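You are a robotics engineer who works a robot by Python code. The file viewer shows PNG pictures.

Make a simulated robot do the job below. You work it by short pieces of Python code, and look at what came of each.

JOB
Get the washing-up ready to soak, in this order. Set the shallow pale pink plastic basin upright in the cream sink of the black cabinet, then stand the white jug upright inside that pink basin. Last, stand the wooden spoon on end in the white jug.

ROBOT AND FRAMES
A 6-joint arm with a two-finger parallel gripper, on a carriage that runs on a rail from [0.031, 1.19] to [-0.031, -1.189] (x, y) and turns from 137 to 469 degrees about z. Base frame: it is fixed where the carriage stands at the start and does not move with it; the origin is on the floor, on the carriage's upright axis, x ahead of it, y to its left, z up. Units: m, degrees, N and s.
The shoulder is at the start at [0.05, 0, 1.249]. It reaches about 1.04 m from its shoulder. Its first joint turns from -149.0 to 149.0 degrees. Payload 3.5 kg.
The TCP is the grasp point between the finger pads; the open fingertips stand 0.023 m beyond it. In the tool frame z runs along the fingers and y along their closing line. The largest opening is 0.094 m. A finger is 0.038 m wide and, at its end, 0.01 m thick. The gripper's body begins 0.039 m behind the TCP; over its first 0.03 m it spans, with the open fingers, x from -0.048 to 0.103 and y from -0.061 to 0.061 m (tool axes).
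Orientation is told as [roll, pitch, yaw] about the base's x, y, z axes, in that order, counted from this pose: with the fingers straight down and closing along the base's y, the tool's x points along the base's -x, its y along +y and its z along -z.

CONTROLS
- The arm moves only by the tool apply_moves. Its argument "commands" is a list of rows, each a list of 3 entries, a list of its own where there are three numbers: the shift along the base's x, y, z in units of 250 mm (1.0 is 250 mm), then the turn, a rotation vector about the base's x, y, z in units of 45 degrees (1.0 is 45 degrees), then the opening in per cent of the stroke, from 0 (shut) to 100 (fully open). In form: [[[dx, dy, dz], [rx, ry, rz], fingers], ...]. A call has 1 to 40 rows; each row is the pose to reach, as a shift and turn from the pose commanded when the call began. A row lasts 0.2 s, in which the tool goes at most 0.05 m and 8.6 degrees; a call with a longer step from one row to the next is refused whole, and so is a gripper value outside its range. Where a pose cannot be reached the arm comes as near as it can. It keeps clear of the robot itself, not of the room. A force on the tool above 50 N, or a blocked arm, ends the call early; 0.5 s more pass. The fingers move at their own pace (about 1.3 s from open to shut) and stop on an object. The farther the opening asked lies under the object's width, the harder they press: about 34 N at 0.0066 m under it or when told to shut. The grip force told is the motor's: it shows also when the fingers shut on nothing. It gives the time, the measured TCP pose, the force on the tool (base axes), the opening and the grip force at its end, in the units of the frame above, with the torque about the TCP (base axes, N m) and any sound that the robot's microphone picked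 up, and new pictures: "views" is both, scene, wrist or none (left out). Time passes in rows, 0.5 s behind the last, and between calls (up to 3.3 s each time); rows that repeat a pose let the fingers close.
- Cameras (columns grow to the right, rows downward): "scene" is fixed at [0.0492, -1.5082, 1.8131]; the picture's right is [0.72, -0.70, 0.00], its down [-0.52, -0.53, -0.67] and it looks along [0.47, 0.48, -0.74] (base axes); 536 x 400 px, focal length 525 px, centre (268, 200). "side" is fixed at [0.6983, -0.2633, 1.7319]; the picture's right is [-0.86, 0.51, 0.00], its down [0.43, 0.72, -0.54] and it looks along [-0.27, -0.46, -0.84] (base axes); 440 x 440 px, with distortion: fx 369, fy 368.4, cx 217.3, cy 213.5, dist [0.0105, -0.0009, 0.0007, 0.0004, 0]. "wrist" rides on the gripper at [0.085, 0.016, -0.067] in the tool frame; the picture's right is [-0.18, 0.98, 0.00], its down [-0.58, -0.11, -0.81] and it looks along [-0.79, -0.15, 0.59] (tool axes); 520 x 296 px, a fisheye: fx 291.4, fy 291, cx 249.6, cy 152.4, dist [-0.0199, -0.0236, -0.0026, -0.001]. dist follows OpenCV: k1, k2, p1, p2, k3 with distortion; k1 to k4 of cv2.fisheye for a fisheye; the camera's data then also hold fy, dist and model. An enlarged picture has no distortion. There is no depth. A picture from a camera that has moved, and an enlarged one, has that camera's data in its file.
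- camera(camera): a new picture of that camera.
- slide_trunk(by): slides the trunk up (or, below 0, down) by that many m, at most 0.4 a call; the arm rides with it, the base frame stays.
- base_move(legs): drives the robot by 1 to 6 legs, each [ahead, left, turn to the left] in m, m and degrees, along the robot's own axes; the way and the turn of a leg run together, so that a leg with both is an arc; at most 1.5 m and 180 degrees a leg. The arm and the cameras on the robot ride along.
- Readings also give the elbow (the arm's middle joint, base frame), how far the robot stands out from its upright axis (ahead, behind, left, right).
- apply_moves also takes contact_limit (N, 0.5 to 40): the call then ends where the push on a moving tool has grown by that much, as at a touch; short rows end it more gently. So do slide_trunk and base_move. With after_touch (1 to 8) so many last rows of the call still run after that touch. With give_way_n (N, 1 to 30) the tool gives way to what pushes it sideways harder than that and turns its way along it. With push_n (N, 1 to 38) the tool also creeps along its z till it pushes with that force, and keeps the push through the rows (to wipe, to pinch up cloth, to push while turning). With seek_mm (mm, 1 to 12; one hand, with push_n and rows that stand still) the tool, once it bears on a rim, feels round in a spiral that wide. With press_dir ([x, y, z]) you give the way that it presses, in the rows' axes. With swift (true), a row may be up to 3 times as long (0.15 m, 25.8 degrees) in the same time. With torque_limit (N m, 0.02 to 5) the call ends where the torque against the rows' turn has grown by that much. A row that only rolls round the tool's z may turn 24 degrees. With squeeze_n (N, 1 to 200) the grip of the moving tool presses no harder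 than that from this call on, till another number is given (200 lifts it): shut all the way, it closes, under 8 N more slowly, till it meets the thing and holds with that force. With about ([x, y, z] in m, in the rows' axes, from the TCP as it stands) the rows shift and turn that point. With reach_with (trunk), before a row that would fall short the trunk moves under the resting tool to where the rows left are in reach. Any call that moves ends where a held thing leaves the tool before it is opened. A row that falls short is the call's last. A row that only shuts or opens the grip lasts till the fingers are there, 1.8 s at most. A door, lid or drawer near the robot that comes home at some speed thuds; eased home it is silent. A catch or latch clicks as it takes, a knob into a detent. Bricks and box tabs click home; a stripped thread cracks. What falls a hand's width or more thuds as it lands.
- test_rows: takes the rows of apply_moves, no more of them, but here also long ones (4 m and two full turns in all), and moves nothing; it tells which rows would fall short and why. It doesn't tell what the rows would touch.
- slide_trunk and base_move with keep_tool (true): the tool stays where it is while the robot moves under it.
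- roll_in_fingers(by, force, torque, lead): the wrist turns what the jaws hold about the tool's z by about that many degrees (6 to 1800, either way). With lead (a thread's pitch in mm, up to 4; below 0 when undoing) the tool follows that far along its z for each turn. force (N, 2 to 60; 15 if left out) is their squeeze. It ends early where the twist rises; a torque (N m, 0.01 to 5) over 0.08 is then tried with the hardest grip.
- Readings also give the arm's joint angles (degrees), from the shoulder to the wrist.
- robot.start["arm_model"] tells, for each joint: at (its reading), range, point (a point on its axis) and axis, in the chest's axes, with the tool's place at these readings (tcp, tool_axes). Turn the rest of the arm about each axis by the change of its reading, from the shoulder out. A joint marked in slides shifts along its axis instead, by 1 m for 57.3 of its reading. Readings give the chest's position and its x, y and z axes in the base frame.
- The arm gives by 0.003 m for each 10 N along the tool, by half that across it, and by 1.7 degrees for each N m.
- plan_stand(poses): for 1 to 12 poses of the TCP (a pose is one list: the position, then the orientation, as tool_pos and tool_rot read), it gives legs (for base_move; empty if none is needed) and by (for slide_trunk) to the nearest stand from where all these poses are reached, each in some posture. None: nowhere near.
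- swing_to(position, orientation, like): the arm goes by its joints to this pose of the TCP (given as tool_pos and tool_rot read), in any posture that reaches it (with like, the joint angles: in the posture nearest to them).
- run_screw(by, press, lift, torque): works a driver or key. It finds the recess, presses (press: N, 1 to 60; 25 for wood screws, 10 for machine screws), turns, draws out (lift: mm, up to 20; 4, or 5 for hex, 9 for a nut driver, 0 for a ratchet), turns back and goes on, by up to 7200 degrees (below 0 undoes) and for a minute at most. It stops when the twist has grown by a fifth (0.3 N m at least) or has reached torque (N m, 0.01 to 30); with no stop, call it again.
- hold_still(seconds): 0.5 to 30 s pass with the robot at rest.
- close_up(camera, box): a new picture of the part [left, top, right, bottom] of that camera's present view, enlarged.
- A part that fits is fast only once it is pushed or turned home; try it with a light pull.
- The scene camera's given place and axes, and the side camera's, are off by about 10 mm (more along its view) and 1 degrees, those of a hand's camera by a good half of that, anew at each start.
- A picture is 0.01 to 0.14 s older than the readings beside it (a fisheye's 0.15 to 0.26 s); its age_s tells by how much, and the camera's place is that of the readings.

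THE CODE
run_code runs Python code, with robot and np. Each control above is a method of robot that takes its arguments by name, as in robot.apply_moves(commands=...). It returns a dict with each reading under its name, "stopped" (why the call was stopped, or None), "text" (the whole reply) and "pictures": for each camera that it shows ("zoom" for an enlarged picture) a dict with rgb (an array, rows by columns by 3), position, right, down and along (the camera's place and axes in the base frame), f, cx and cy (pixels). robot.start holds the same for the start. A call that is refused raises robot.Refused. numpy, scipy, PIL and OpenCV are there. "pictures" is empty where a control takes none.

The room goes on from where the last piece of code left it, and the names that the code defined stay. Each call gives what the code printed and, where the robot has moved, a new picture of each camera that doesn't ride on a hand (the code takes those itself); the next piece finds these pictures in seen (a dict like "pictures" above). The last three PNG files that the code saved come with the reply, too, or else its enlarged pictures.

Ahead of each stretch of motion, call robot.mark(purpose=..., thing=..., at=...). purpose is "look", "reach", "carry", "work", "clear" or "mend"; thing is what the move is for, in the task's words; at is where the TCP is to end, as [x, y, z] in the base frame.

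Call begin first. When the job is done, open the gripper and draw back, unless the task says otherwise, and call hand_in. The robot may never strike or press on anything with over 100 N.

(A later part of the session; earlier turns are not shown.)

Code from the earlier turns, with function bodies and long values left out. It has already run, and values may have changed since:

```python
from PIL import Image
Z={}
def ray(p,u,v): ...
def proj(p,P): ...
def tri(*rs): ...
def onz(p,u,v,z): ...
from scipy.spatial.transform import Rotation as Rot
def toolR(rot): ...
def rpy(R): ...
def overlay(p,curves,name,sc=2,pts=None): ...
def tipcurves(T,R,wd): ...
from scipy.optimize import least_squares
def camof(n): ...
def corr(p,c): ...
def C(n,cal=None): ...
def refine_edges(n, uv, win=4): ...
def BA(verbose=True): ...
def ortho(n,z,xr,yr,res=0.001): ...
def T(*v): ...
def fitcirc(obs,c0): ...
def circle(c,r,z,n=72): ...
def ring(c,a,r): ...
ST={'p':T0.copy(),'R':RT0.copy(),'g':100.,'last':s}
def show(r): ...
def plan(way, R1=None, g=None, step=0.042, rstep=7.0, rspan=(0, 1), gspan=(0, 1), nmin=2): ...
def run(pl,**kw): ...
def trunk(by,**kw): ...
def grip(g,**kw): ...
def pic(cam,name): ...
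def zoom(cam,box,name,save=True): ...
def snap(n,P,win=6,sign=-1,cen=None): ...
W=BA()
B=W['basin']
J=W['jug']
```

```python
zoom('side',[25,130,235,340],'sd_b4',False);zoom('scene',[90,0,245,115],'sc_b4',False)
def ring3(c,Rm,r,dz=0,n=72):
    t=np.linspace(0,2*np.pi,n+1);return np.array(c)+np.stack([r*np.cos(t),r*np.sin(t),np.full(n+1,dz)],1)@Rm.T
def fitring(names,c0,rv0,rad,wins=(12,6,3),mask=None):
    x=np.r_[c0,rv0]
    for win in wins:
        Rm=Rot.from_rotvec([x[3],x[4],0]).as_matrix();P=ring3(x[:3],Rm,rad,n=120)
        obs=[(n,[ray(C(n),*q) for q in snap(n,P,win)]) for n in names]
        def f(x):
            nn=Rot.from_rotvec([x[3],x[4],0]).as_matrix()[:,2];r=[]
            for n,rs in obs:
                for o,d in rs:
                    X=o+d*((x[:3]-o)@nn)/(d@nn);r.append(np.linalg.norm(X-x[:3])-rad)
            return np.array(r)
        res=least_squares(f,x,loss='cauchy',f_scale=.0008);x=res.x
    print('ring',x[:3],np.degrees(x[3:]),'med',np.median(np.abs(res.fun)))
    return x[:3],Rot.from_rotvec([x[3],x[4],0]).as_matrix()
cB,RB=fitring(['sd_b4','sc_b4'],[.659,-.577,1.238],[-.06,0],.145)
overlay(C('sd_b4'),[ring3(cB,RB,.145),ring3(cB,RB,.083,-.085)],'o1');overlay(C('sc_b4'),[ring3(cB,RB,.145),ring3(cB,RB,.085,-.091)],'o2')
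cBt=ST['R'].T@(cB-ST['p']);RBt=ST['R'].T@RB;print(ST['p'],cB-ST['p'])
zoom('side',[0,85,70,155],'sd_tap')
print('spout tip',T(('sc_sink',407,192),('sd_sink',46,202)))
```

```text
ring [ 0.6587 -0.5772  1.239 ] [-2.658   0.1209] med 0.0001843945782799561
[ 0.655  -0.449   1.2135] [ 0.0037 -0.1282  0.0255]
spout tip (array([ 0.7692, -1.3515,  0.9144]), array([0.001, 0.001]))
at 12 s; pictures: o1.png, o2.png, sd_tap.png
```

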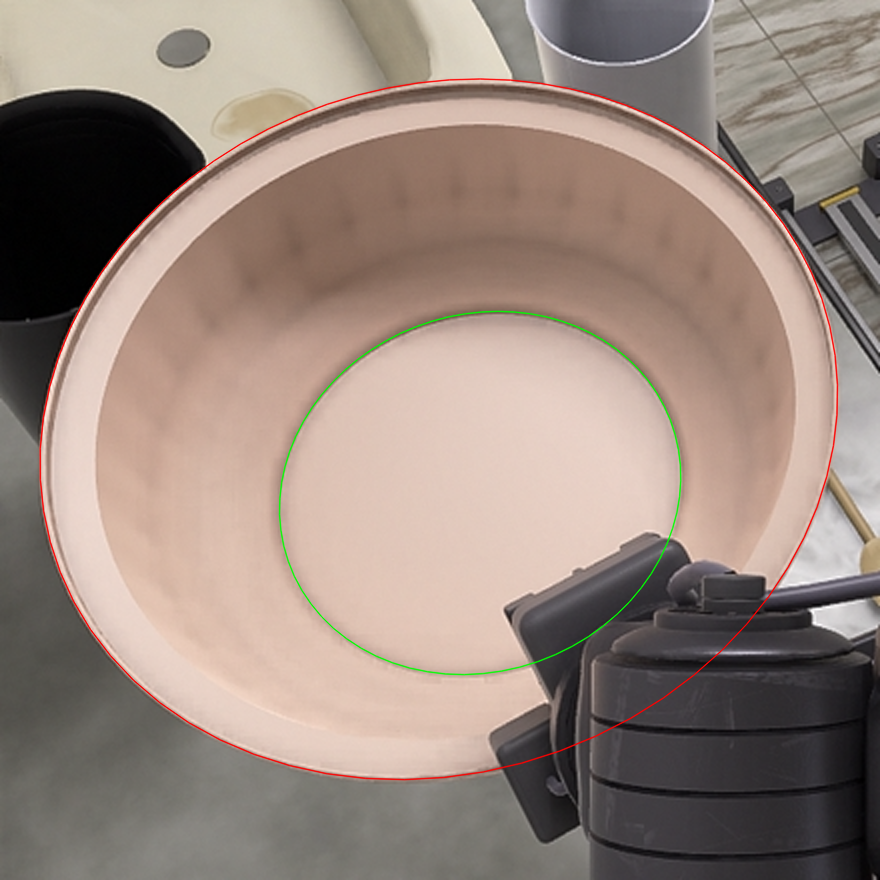

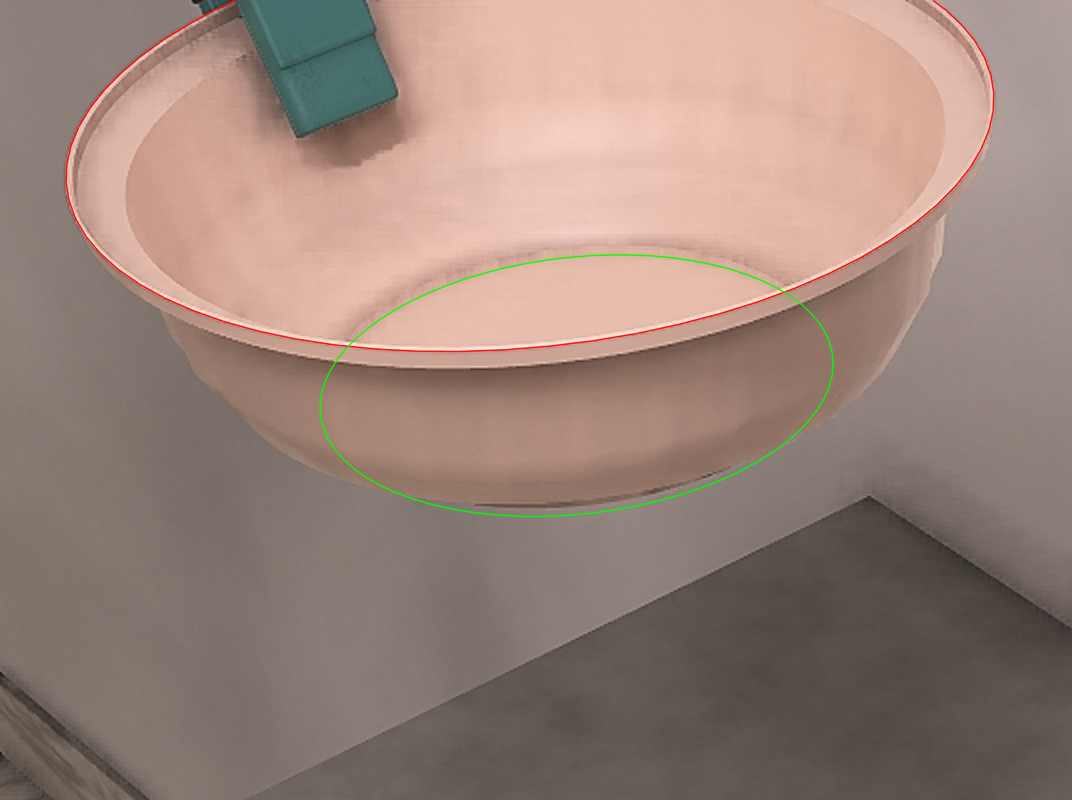

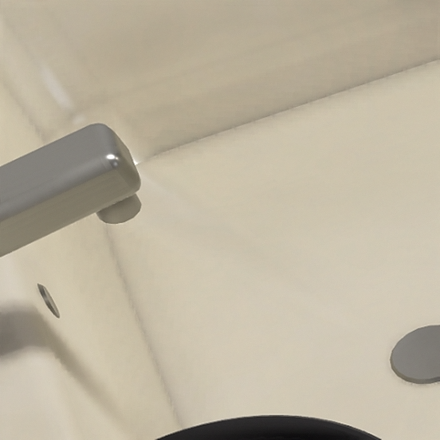

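```python
yaw=np.radians(-1.45);Rs_=Rot.from_euler('z',yaw).as_matrix();SC=np.array([.6725,-1.380,0])
def rrect(hx,hy,r,z,off=(0,0)):
    P=[]
    for k,(sx,sy) in enumerate([(1,1),(-1,1),(-1,-1),(1,-1)]):
        for t in np.linspace(k*np.pi/2,(k+1)*np.pi/2,8): P.append([sx*(hx-r)+r*np.cos(t)+off[0],sy*(hy-r)+r*np.sin(t)+off[1],z])
    P.append(P[0]);return SC+np.array(P)@Rs_.T
def box(x0,x1,y0,y1,z0,z1):
    return [np.array([[x0,y0,z],[x1,y0-.003,z],[x1,y1-.003,z],[x0,y1,z],[x0,y0,z]]) for z in (z0,z1)]
cs=[rrect(.172,.278,.05,.813),rrect(.152,.258,.04,.692)]+box(.765,.9,-1.375,-1.338,.888,.916)
overlay(C('sc_sink'),cs,'o1');overlay(C('sd_sink'),cs,'o2');overlay(C('sd_tap'),cs,'o3')
```

```text
at 12 s; pictures: o1.png, o2.png, o3.png
```

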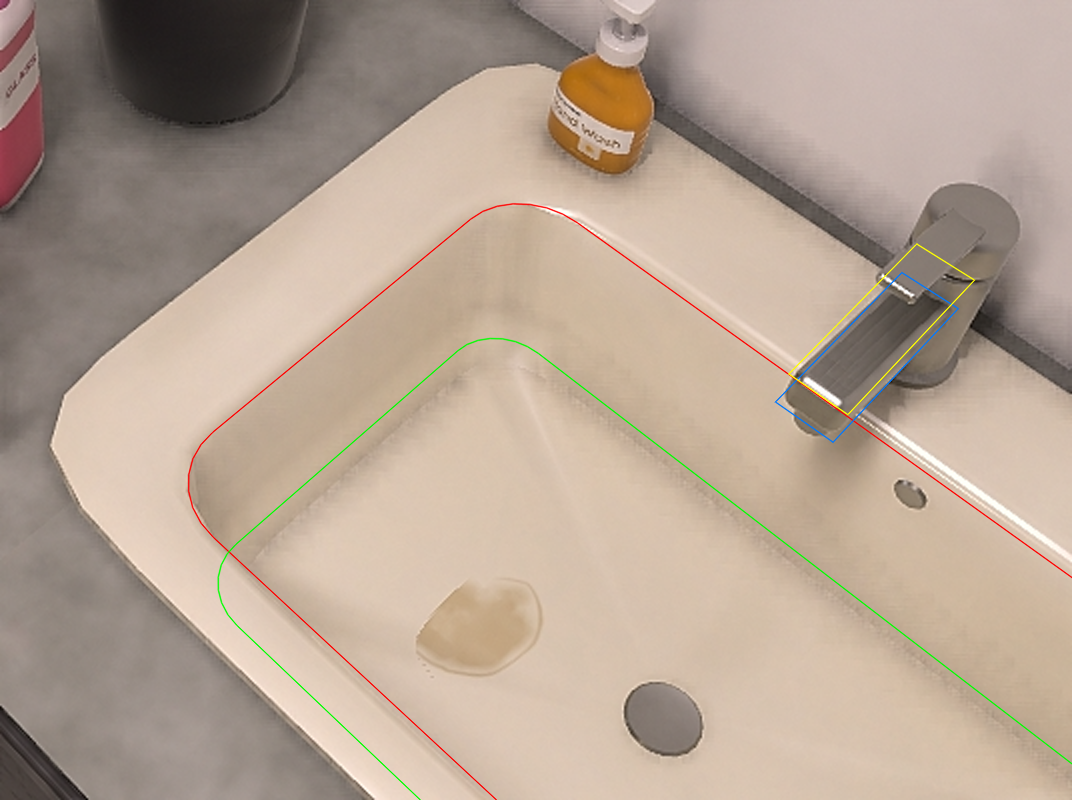

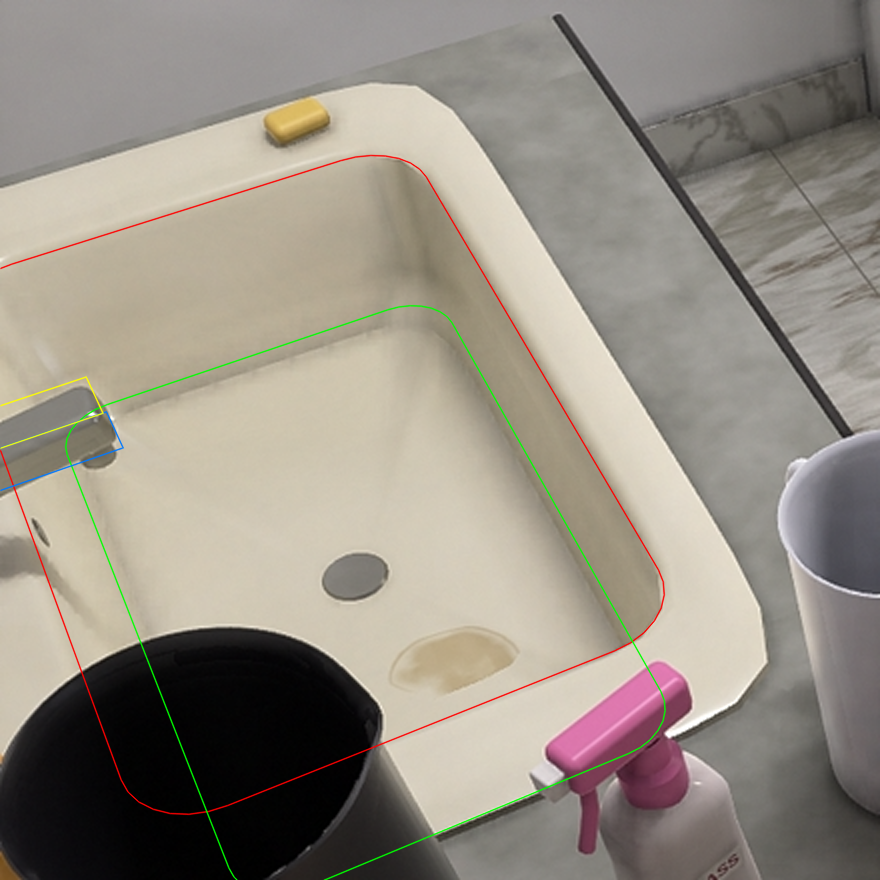

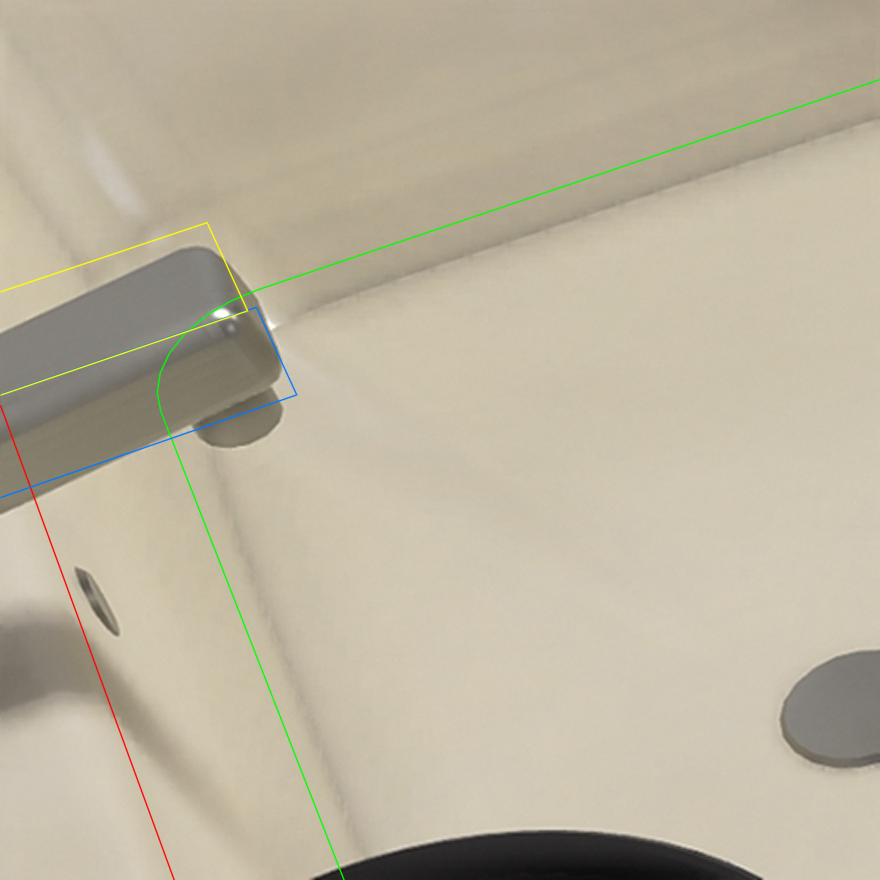

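```python
def base(legs,**kw):
    c0=np.array(ST['last']['chest position']);r=robot.base_move(legs=legs,**kw);show(r);print(r.get('chest axes'))
    ST['p']=np.array(r['tool_pos']);ST['R']=toolR(r['tool_rot']);return r
robot.mark(purpose='carry',thing='shallow pale pink plastic basin',at=[.664,-1.262,.758])
r=base([[-.0235,-.90,0]])
if not r['stopped']:
    r=base([[-.0052,-.20,0]],keep_tool=True)
pic('wrist','w5');Image.fromarray(Z['w5']['rgb']).resize((1040,592)).save('o1.png')
```

```text
{'stopped': None, 'time': 17.5, 'tool_pos': [0.6322, -1.3505, 1.2145], 'tool_rot': [-30.1, 0.0, 0.0], 'wrist_force': [0.4, -0.1, -1.4], 'torque': [0.14, -0.01, -0.01], 'width': 0.0115, 'grip_force': 34.5, 'joint angles': [31.1, 0.0, 8.7, 8.7, -26.4, -75.1, -27.4], 'robot x, y, heading': [-0.0259, -0.9037, -0.1], 'chest position': [-0.0237, -0.9007, 1.3632]}
[[1.0, 0.0028, 0.0001], [-0.0028, 1.0, 0.0001], [-0.0001, -0.0001, 1.0]]
{'stopped': None, 'time': 22.0, 'tool_pos': [0.6319, -1.3502, 1.2139], 'tool_rot': [-30.1, 0.0, 0.1], 'wrist_force': [0.5, -0.1, -1.2], 'torque': [0.21, 0.01, -0.03], 'width': 0.0115, 'grip_force': 34.3, 'joint angles': [15.0, 0.0, 6.6, 6.6, -29.2, -82.6, -12.9], 'robot x, y, heading': [-0.0278, -1.102, 0.1], 'chest position': [-0.0281, -1.1009, 1.3629]}
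[[1.0, 0.0034, 0.0], [-0.0034, 1.0, 0.0005], [0.0, -0.0005, 1.0]]
at 22 s; pictures: scene, side, o1.png
```

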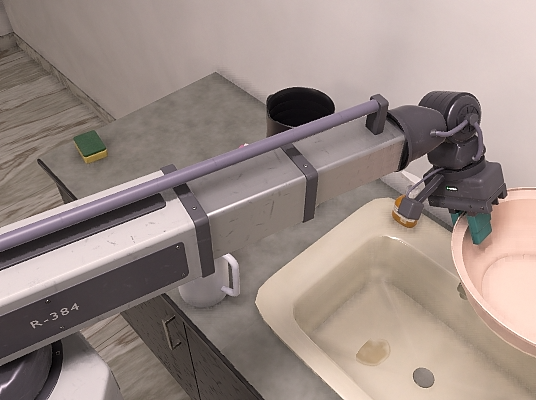

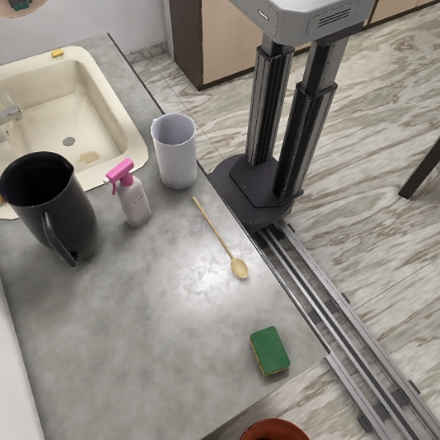

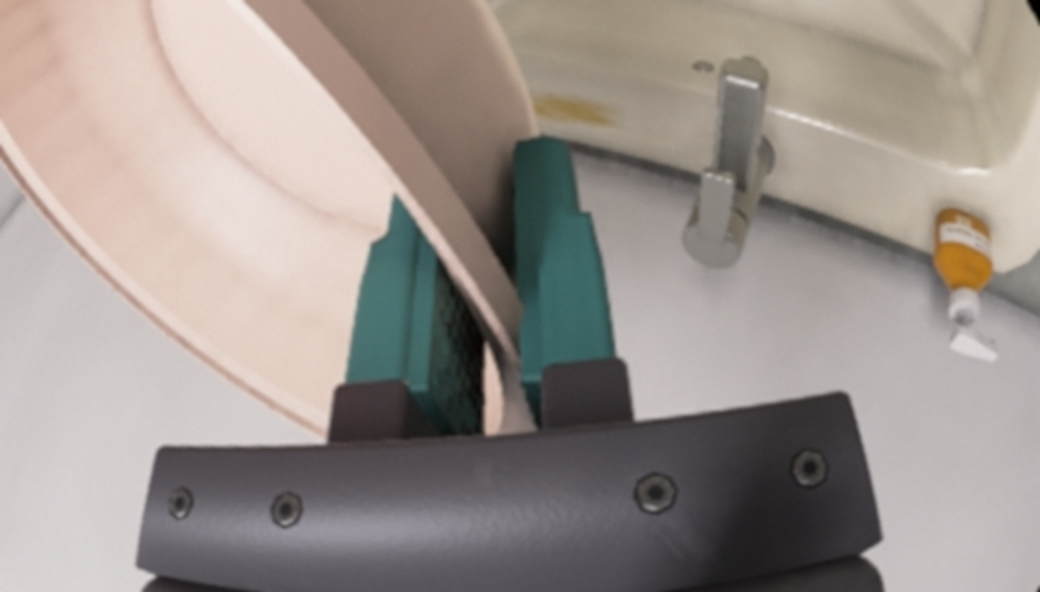

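```python
pic('scene','scene5')
def basin_now(): return ST['p']+ST['R']@cBt,ST['R']@RBt
cB,RB=basin_now();print(cB)
cs=[rrect(.172,.278,.05,.813),rrect(.152,.258,.04,.692)]+box(.765,.9,-1.375,-1.338,.888,.916)
def dens(c,k=8): return np.concatenate([np.linspace(a,b,k) for a,b in zip(c[:-1],c[1:])])
cs=[dens(c) for c in cs]
overlay(C('w5'),cs+[W['overflow'][None]],'o1')
sh=np.array([.022,-1.101,1.363]);a=np.radians(-15.2);ax=np.array([np.cos(a),np.sin(a),0]);sd_=np.array([-ax[1],ax[0],0])
def sq(rad,hw,hh): return np.array([sh+ax*rad+sd_*i*hw+np.array([0,0,j*hh]) for i,j in [(1,1),(1,-1),(-1,-1),(-1,1),(1,1)]])
overlay(C('scene5'),[ring3(cB,RB,.145),sq(.28,.048,.048),sq(.4,.04,.04)],'o2')
zoom('scene',[400,170,536,370],'sc_b5',False)
fitring(['sc_b5'],cB,[-.046,0],.145,wins=(5,3))
```

```text
[ 0.6358 -1.4783  1.2396]
numpy/_core/fromnumeric.py:3860: RuntimeWarning: Mean of empty slice.
  return _methods._mean(a, axis=axis, dtype=dtype,
numpy/_core/_methods.py:144: RuntimeWarning: invalid value encountered in scalar divide
  ret = ret.dtype.type(ret / rcount)
ring [ 0.1274 -1.6172  1.8512] [-32.0296  27.5108] med nan
at 22 s; pictures: o1.png, o2.png
```

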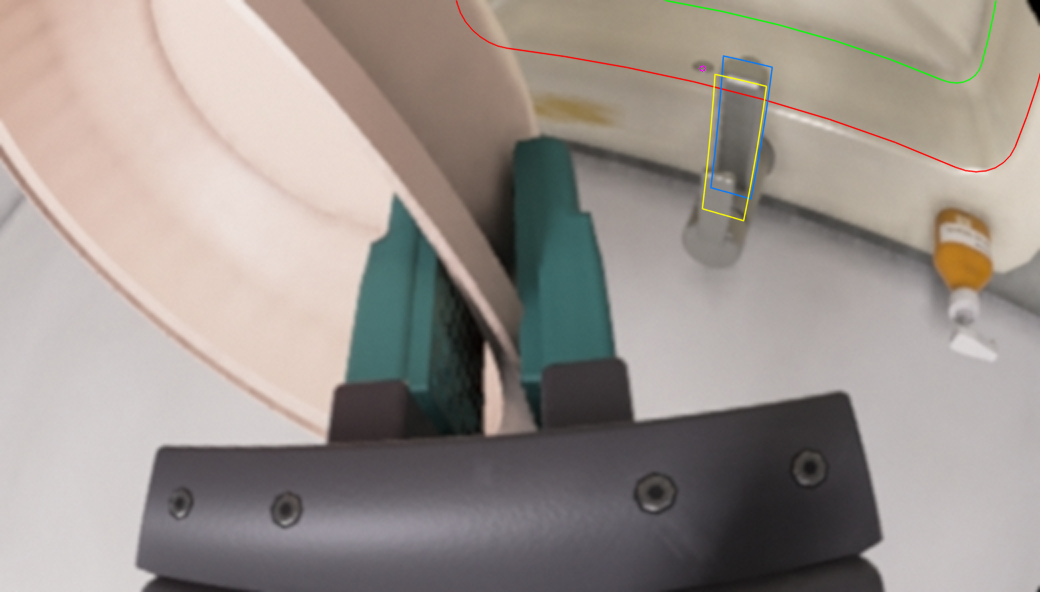

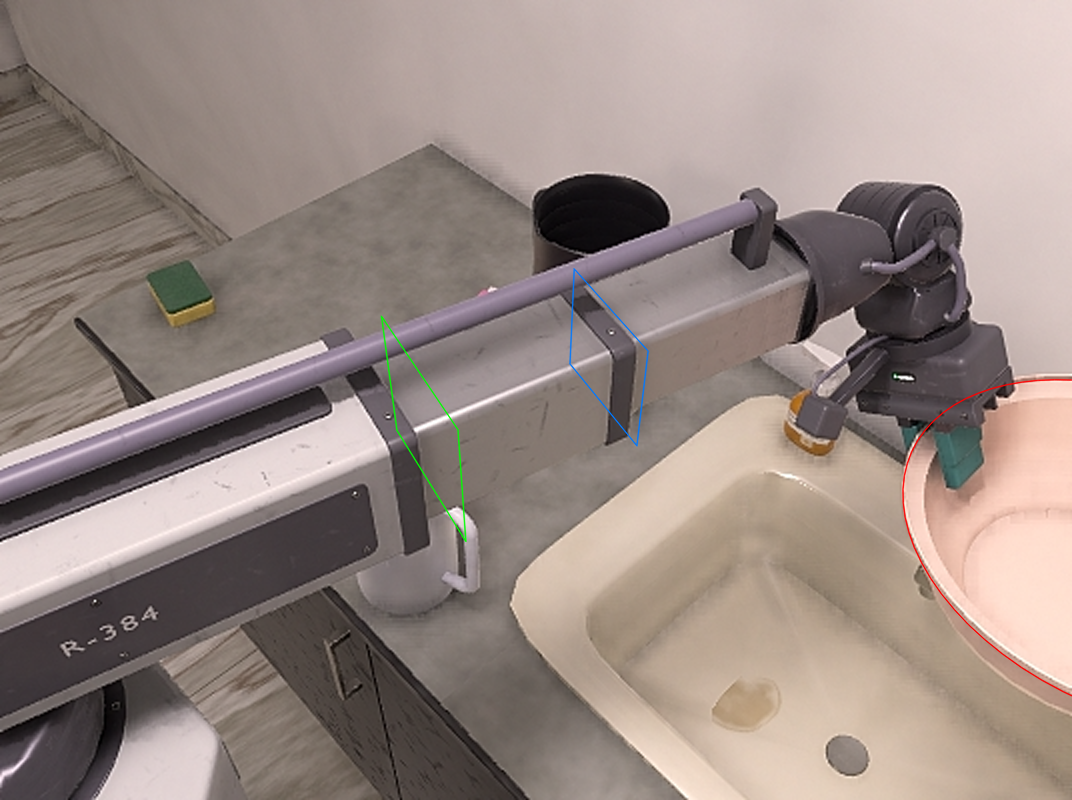

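```python
r=trunk(-.387)
pic('wrist','w6');cB,RB=basin_now();print(cB)
zoom('scene',[330,200,536,400],'sc_b6',False);zoom('side',[0,30,170,200],'sd_b6',False)
overlay(C('w6'),cs,'o1');overlay(C('sc_b6'),[ring3(cB,RB,.145)],'o2');overlay(C('sd_b6'),[ring3(cB,RB,.145)],'o3')
```

```text
{'stopped': None, 'time': 26.7, 'tool_pos': [0.6326, -1.3482, 0.828], 'tool_rot': [-30.1, -0.1, 0.2], 'wrist_force': [-0.1, -0.2, -2.0], 'torque': [0.11, 0.04, 0.03], 'width': 0.0115, 'grip_force': 33.6, 'joint angles': [15.1, 0.0, 6.6, 6.6, -29.2, -82.6, -13.0], 'robot x, y, heading': [-0.0278, -1.1018, 0.1], 'chest position': [-0.0278, -1.1014, 0.9756]}
[ 0.6358 -1.4783  0.8523]
at 27 s; pictures: scene, side, o1.png, o2.png, o3.png
```

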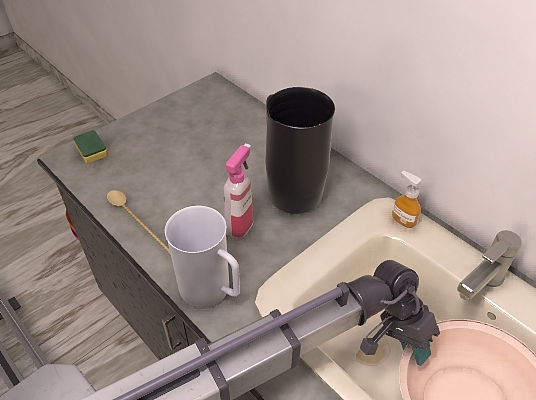

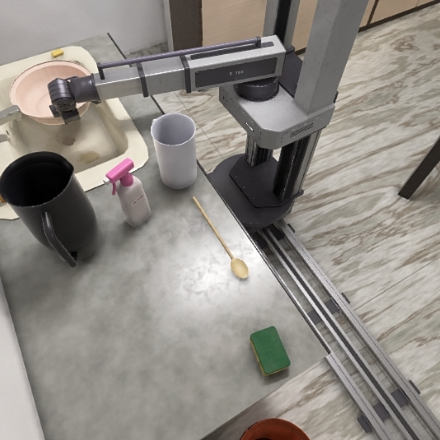

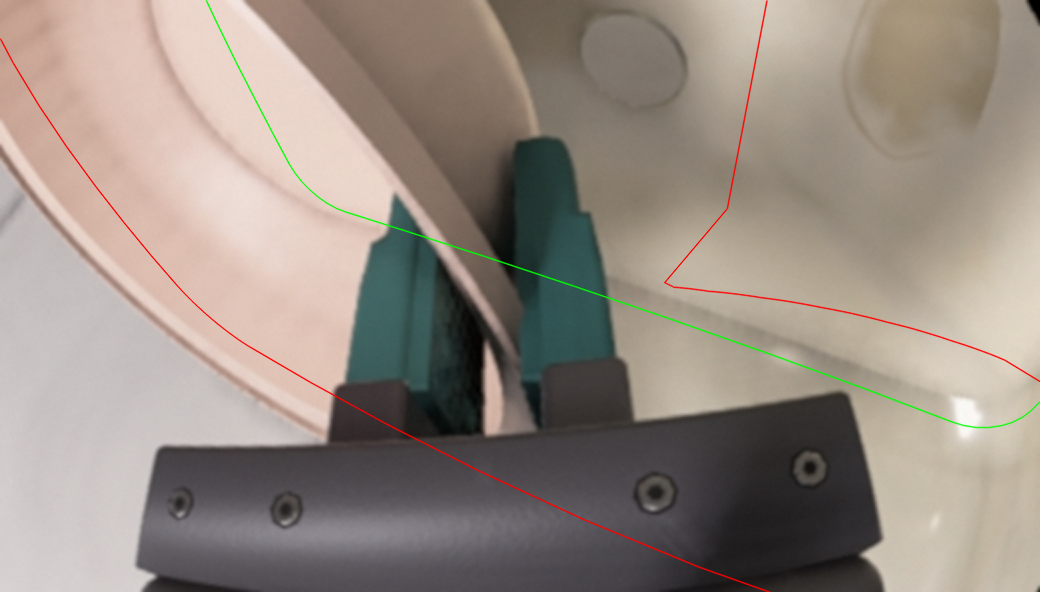

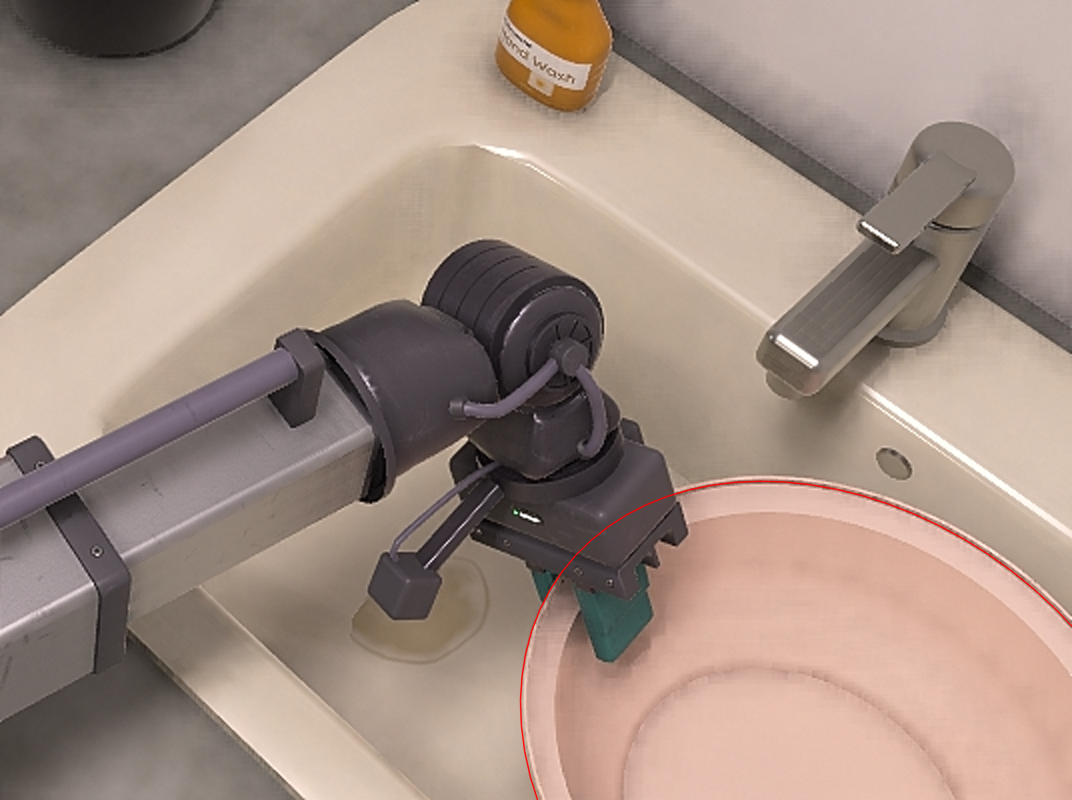

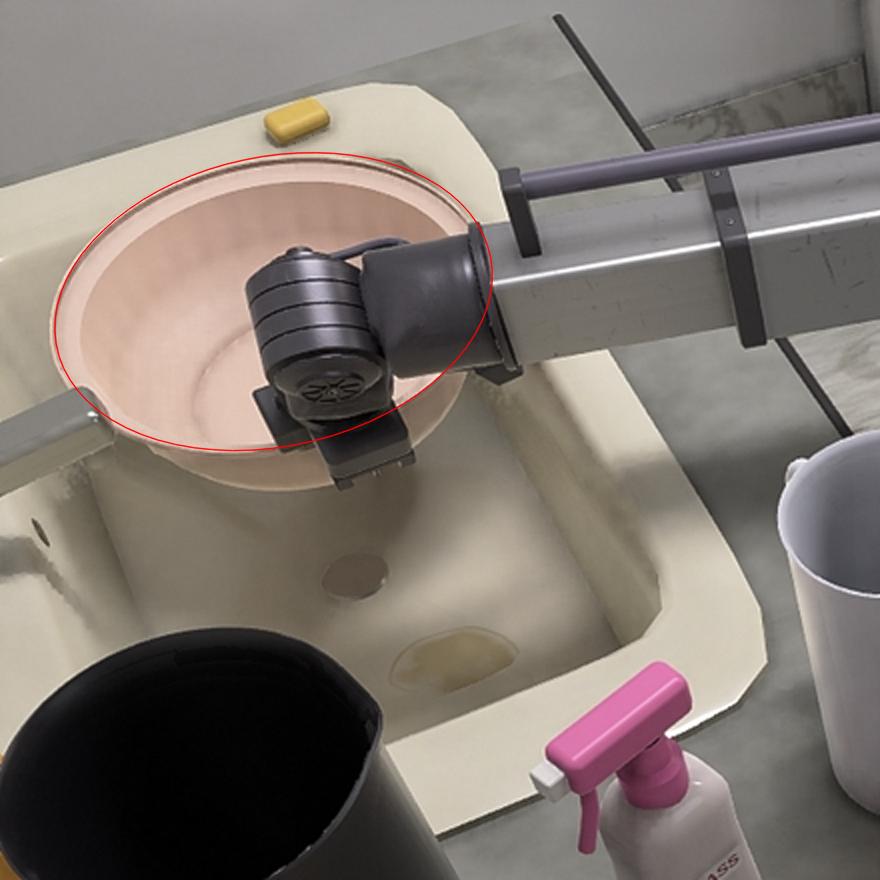

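```python
print('drain',T(('w6',317,29.5),('sc_sink',331.5,359),('sd_sink',177.5,288)))
R1=Rot.from_euler('x',2.5,degrees=True).as_matrix()@ST['R']
tp=np.array([.667,-1.392,0])-R1@cBt
pl=plan([tp[:2]],R1,step=.025)
print(len(pl['rows']),pl['Q'][-1],pl['Q'][-1]+R1@cBt);t=robot.test_rows(commands=pl['rows'])['text'];print(t)
if t.startswith('every'):
    r=run(pl)
    cB,RB=basin_now();print(cB,RB[:,2])
    if not r['stopped'] and np.linalg.norm(np.array(r['wrist_force'])-[0,0,-1.4])<2.5:
        r=trunk(-(cB[2]-.091-.682)-.006,contact_limit=3)
        cB,RB=basin_now();print(cB)
pic('wrist','w7');Image.fromarray(Z['w7']['rgb']).resize((1040,592)).save('o1.png')
zoom('scene',[330,200,536,400],'sc_b7',False);zoom('side',[0,30,170,200],'sd_b7',False)
overlay(C('sc_b7'),[ring3(cB,RB,.145)],'o2');overlay(C('sd_b7'),[ring3(cB,RB,.145)],'o3')
```

```text
drain (array([ 0.6718, -1.3791,  0.6806]), array([0.0039, 0.0019, 0.0021]))
7 [ 0.6631 -1.2629  0.823 ] [ 0.667  -1.392   0.8431]
every row is in reach
{'stopped': None, 'time': 28.5, 'tool_pos': [0.6628, -1.2606, 0.8241], 'tool_rot': [-27.6, 0.1, 0.3], 'wrist_force': [0.0, 0.6, -1.3], 'torque': [0.18, 0.03, -0.02], 'width': 0.0115, 'grip_force': 34.4, 'joint angles': [7.2, 0.0, 7.1, 7.1, -27.5, -86.7, -6.5], 'robot x, y, heading': [-0.0278, -1.1018, 0.1], 'chest position': [-0.0279, -1.1013, 0.9758]}
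  | joints allow a turn about the tool's z of: [170.0, -160.0]
[ 0.667  -1.392   0.8431] [0.002  0.0045 1.    ]
{'stopped': 'the force on the tool changed by as much as was asked; the commanded pose is now the measured one', 'time': 33.4, 'tool_pos': [0.6637, -1.26, 0.7553], 'tool_rot': [-27.8, 0.2, 0.2], 'wrist_force': [-1.0, -0.3, -1.9], 'torque': [0.16, 0.0, 0.04], 'width': 0.0115, 'grip_force': 34.3, 'joint angles': [7.2, 0.0, 7.1, 7.1, -27.7, -86.7, -6.5], 'robot x, y, heading': [-0.0278, -1.1019, 0.1], 'chest position': [-0.0279, -1.1027, 0.9071]}
  | stopped: the force on the tool changed by as much as was asked; the commanded pose is now the measured one
[ 0.667  -1.392   0.7744]
at 33 s; pictures: scene, side, o1.png, o2.png, o3.png
```

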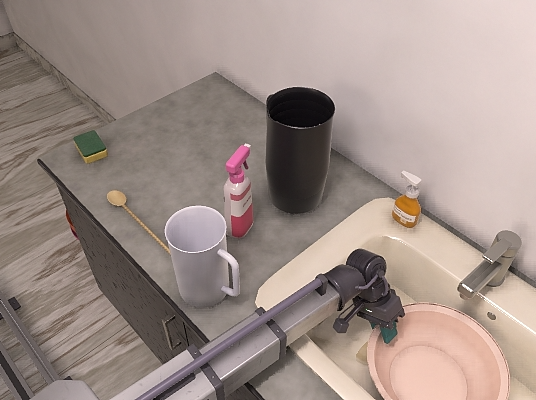

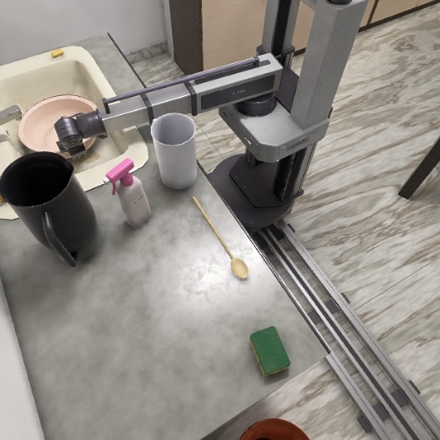

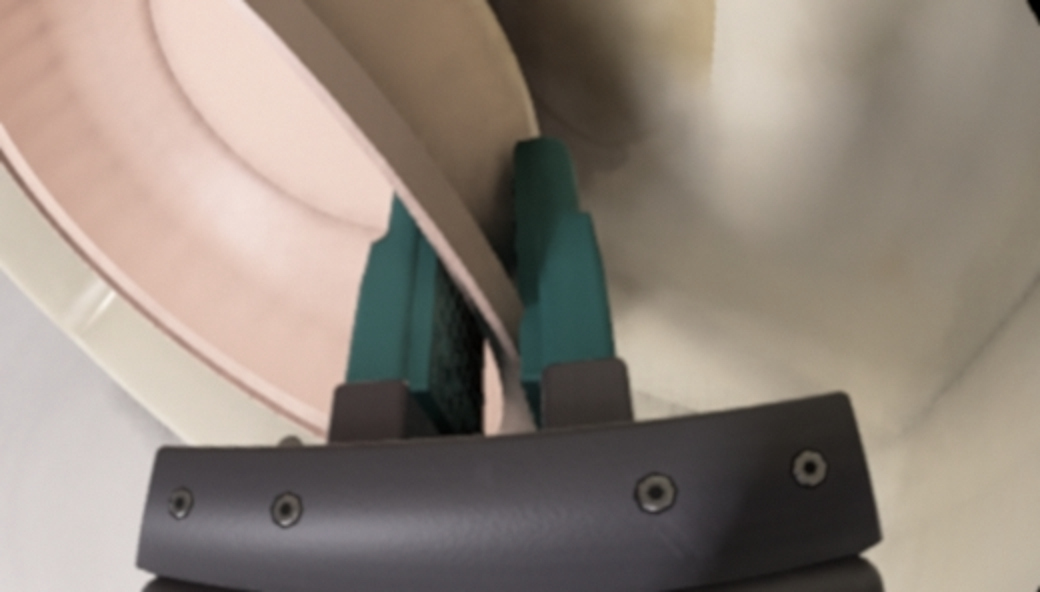

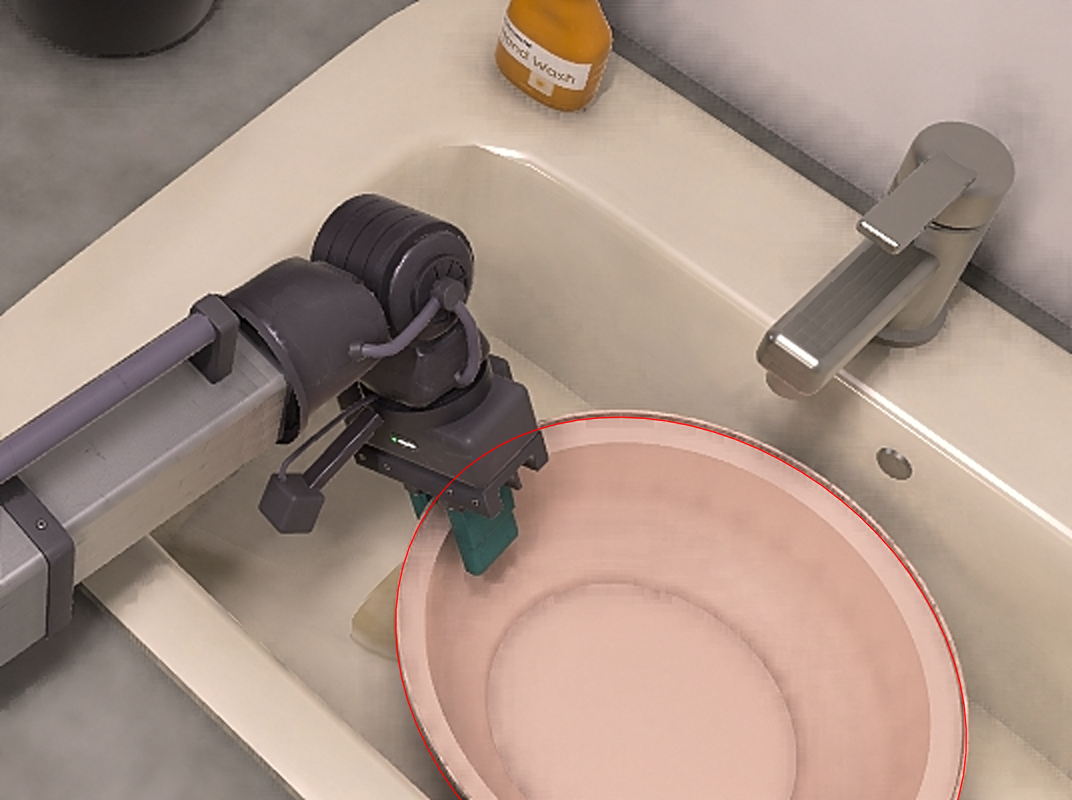

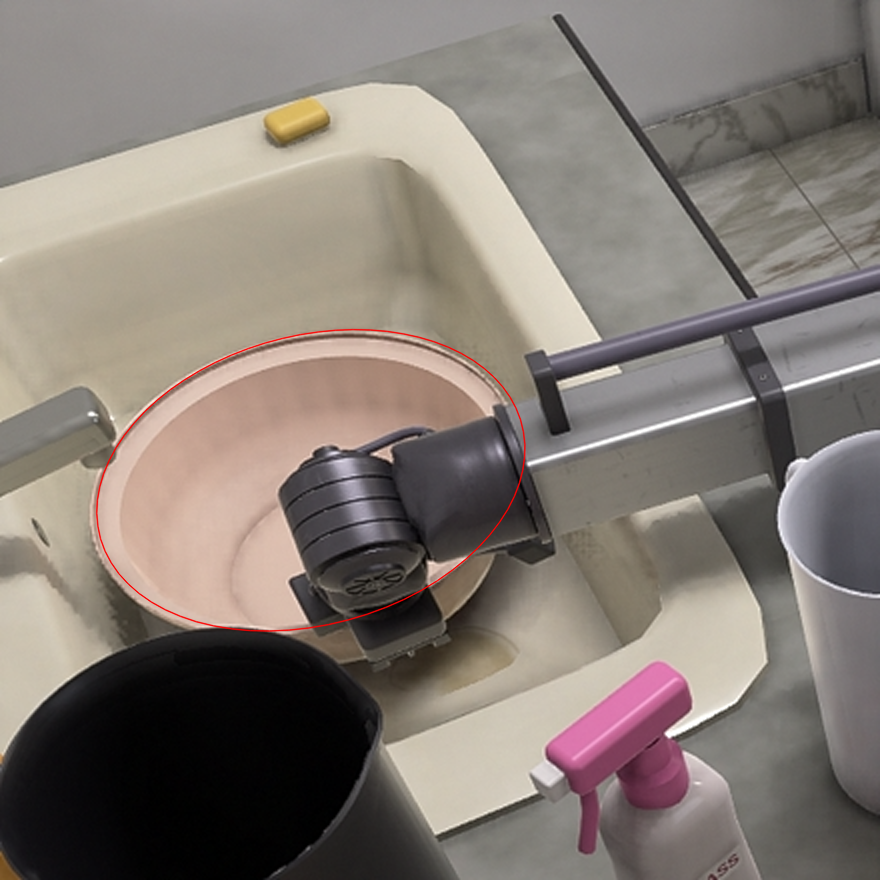

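```python
robot.mark(purpose='clear',thing='shallow pale pink plastic basin',at=[.663,-1.261,1.085])
r=grip(88)
if r['width']>.078:
    r=trunk(.33)
zoom('scene',[330,200,536,400],'sc_b8',False);zoom('side',[0,30,170,200],'sd_b8',False)
overlay(C('sc_b8'),[ring3(cB,RB,.145)],'o1');overlay(C('sd_b8'),[ring3(cB,RB,.145)],'o2')
def sil(n,c,prof):
    o=C(n)['position'];return [circle(c,r_,z_) for r_,z_ in prof]
overlay(C('sd_jug'),sil('sd_jug',J,[(.060,1.0157),(.0565,1.0),(.056,.975),(.055,.9),(.054,.82),(.048,.806)]),'o3',sc=3)
```

```text
{'stopped': None, 'time': 34.8, 'tool_pos': [0.6637, -1.26, 0.7552], 'tool_rot': [-27.8, 0.2, 0.2], 'wrist_force': [0.4, 1.0, -0.6], 'torque': [0.0, 0.01, 0.0], 'width': 0.083, 'grip_force': 0.1, 'joint angles': [7.2, 0.0, 7.1, 7.1, -27.6, -86.7, -6.5], 'robot x, y, heading': [-0.0278, -1.1018, 0.1], 'chest position': [-0.028, -1.1026, 0.9071]}
  | mean force: [0.25, 0.2, 0.05]
  | joints allow a turn about the tool's z of: [170.0, -160.0]
{'stopped': None, 'time': 39.0, 'tool_pos': [0.6637, -1.2591, 1.0846], 'tool_rot': [-27.9, 0.1, 0.3], 'wrist_force': [-0.2, 0.7, 0.3], 'torque': [0.03, 0.02, 0.02], 'width': 0.083, 'grip_force': 0.0, 'joint angles': [7.1, 0.0, 7.1, 7.1, -27.9, -86.7, -6.4], 'robot x, y, heading': [-0.0278, -1.1018, 0.1], 'chest position': [-0.0275, -1.1006, 1.2358]}
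at 39 s; pictures: scene, side, o1.png, o2.png, o3.png
```

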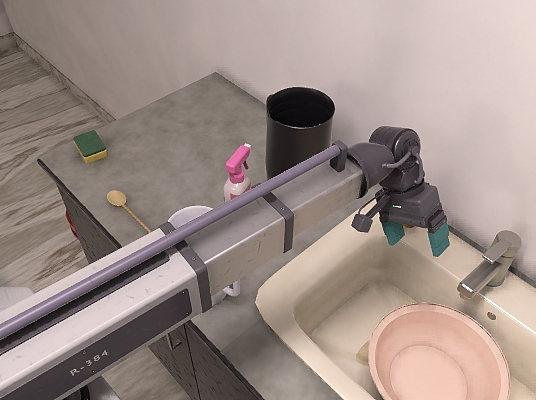

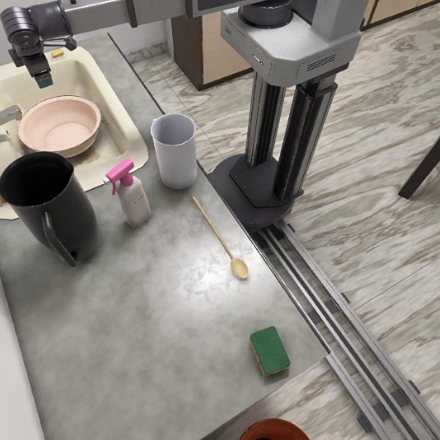

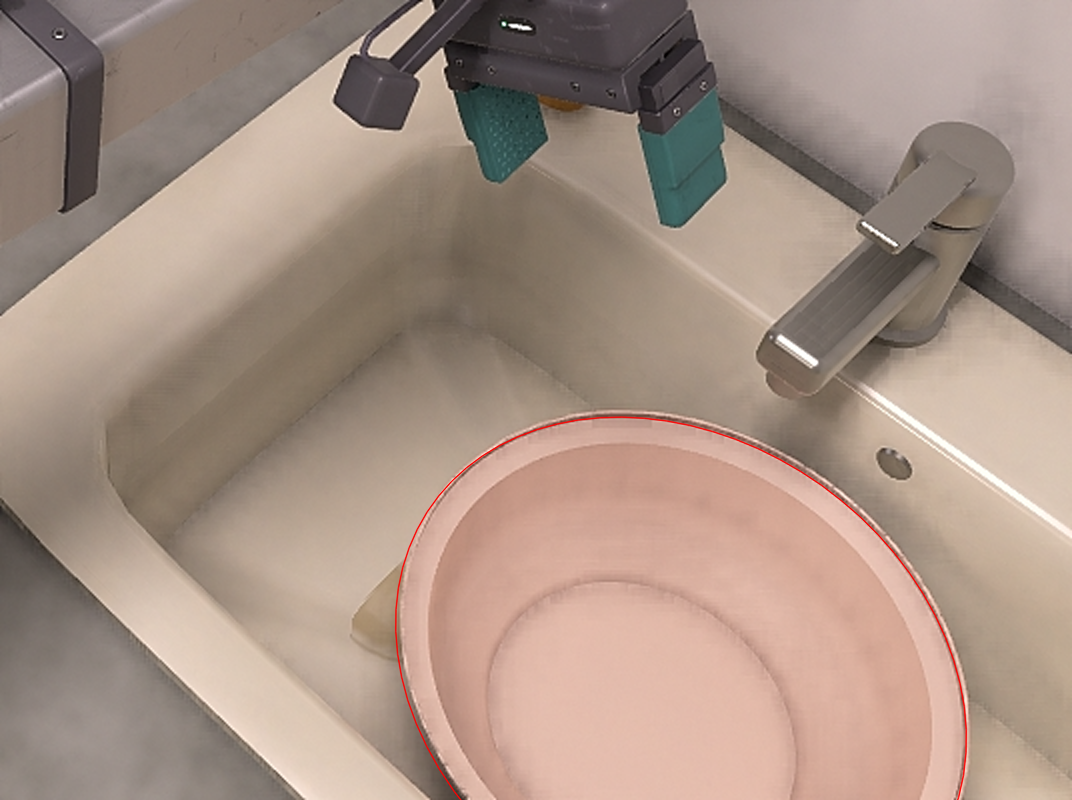

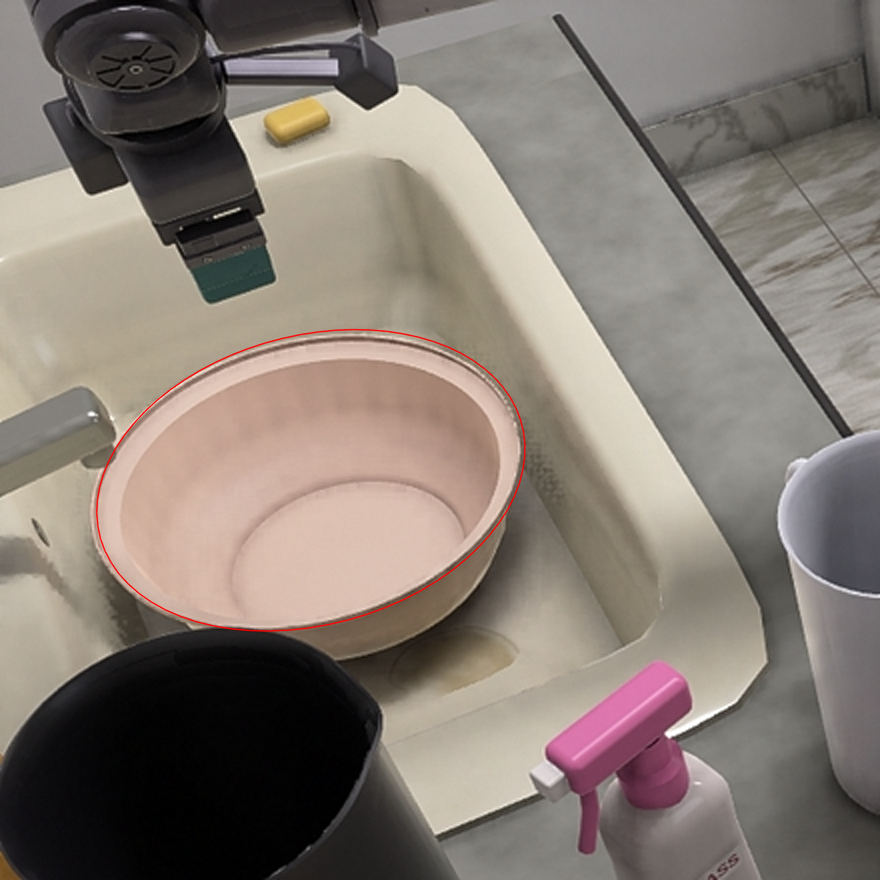

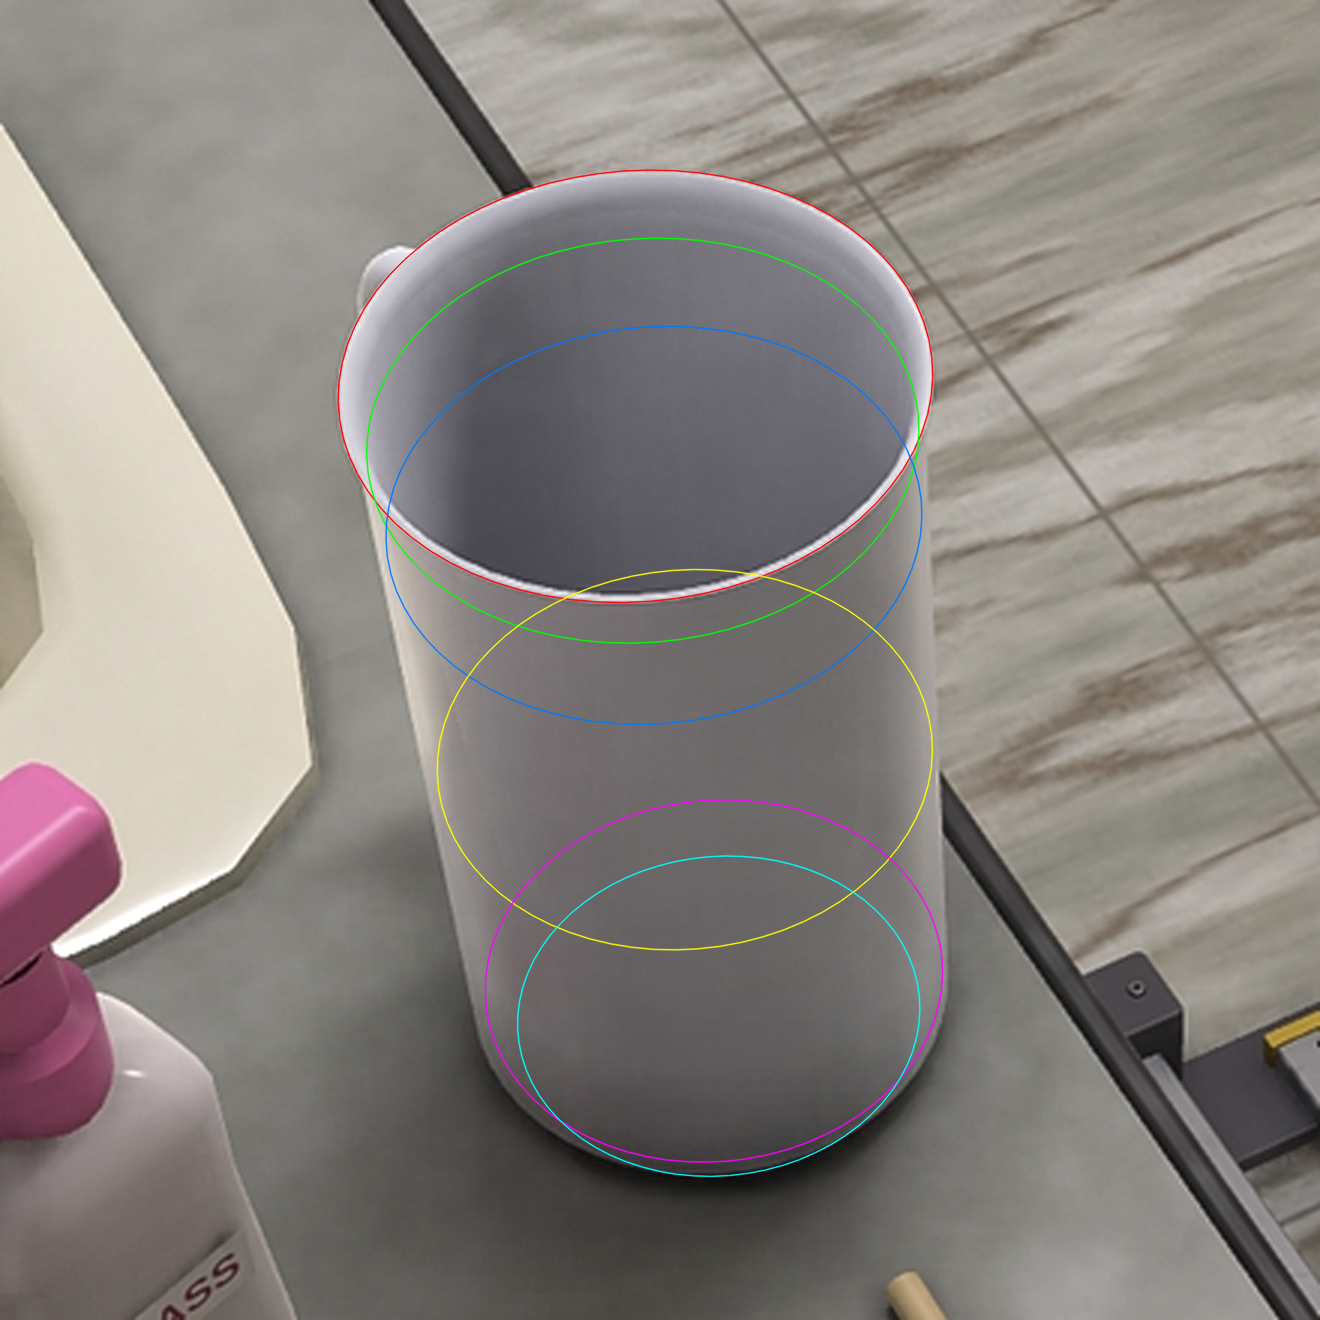

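```python
print('basin floor',fitcirc([('sc_b8',[(486/2,700/2),(505/2,630/2),(550/2,592/2),(610/2,581/2),(690/2,601/2),(760/2,660/2),(795/2,745/2)]),('sd_b8',[(232/2,580/2),(250/2,535/2),(300/2,497/2),(370/2,481/2),(430/2,492/2),(462/2,527/2)])],[.67,-1.39,.69,.083]))
ST['p']=np.array([.6637,-1.2596,1.0846]);ST['R']=toolR([-27.85,.15,.25])
ya=np.radians(12);gj=J[:2]+.0555*np.array([-np.sin(ya),np.cos(ya)])
Rj=toolR([-2,0,12])
pl=plan([gj],Rj,g=50);print(len(pl['rows']),pl['Q'][-1]);t=robot.test_rows(commands=pl['rows'])['text'];print(t)
if t.startswith('every'):
    robot.mark(purpose='reach',thing='white jug',at=[float(gj[0]),float(gj[1]),.999])
    r=run(pl)
    pic('wrist','w9');overlay(C('w9'),[circle(J,J[3],J[2])],'o1')
    zoom('side',[120,70,240,200],'sd_j9',False);overlay(C('sd_j9'),[circle(J,J[3],J[2])]+tipcurves(ST['p'],ST['R'],r['width']),'o2')
```

```text
basin floor (array([ 0.6717, -1.3903,  0.6865,  0.0842]), np.float64(0.0011244575366986947))
14 [ 0.4157 -0.8738  1.0648]
would fall short: row 9, 10, 11, 12, 13, 14 (row 9: the arm can't take that pose from this posture; short by 0.03 m and 2.0 degrees; another posture of the arm reaches the last pose; with reach_with the robot looks for a place from which the rows are in reach)
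at 39 s; pictures: scene, side
```

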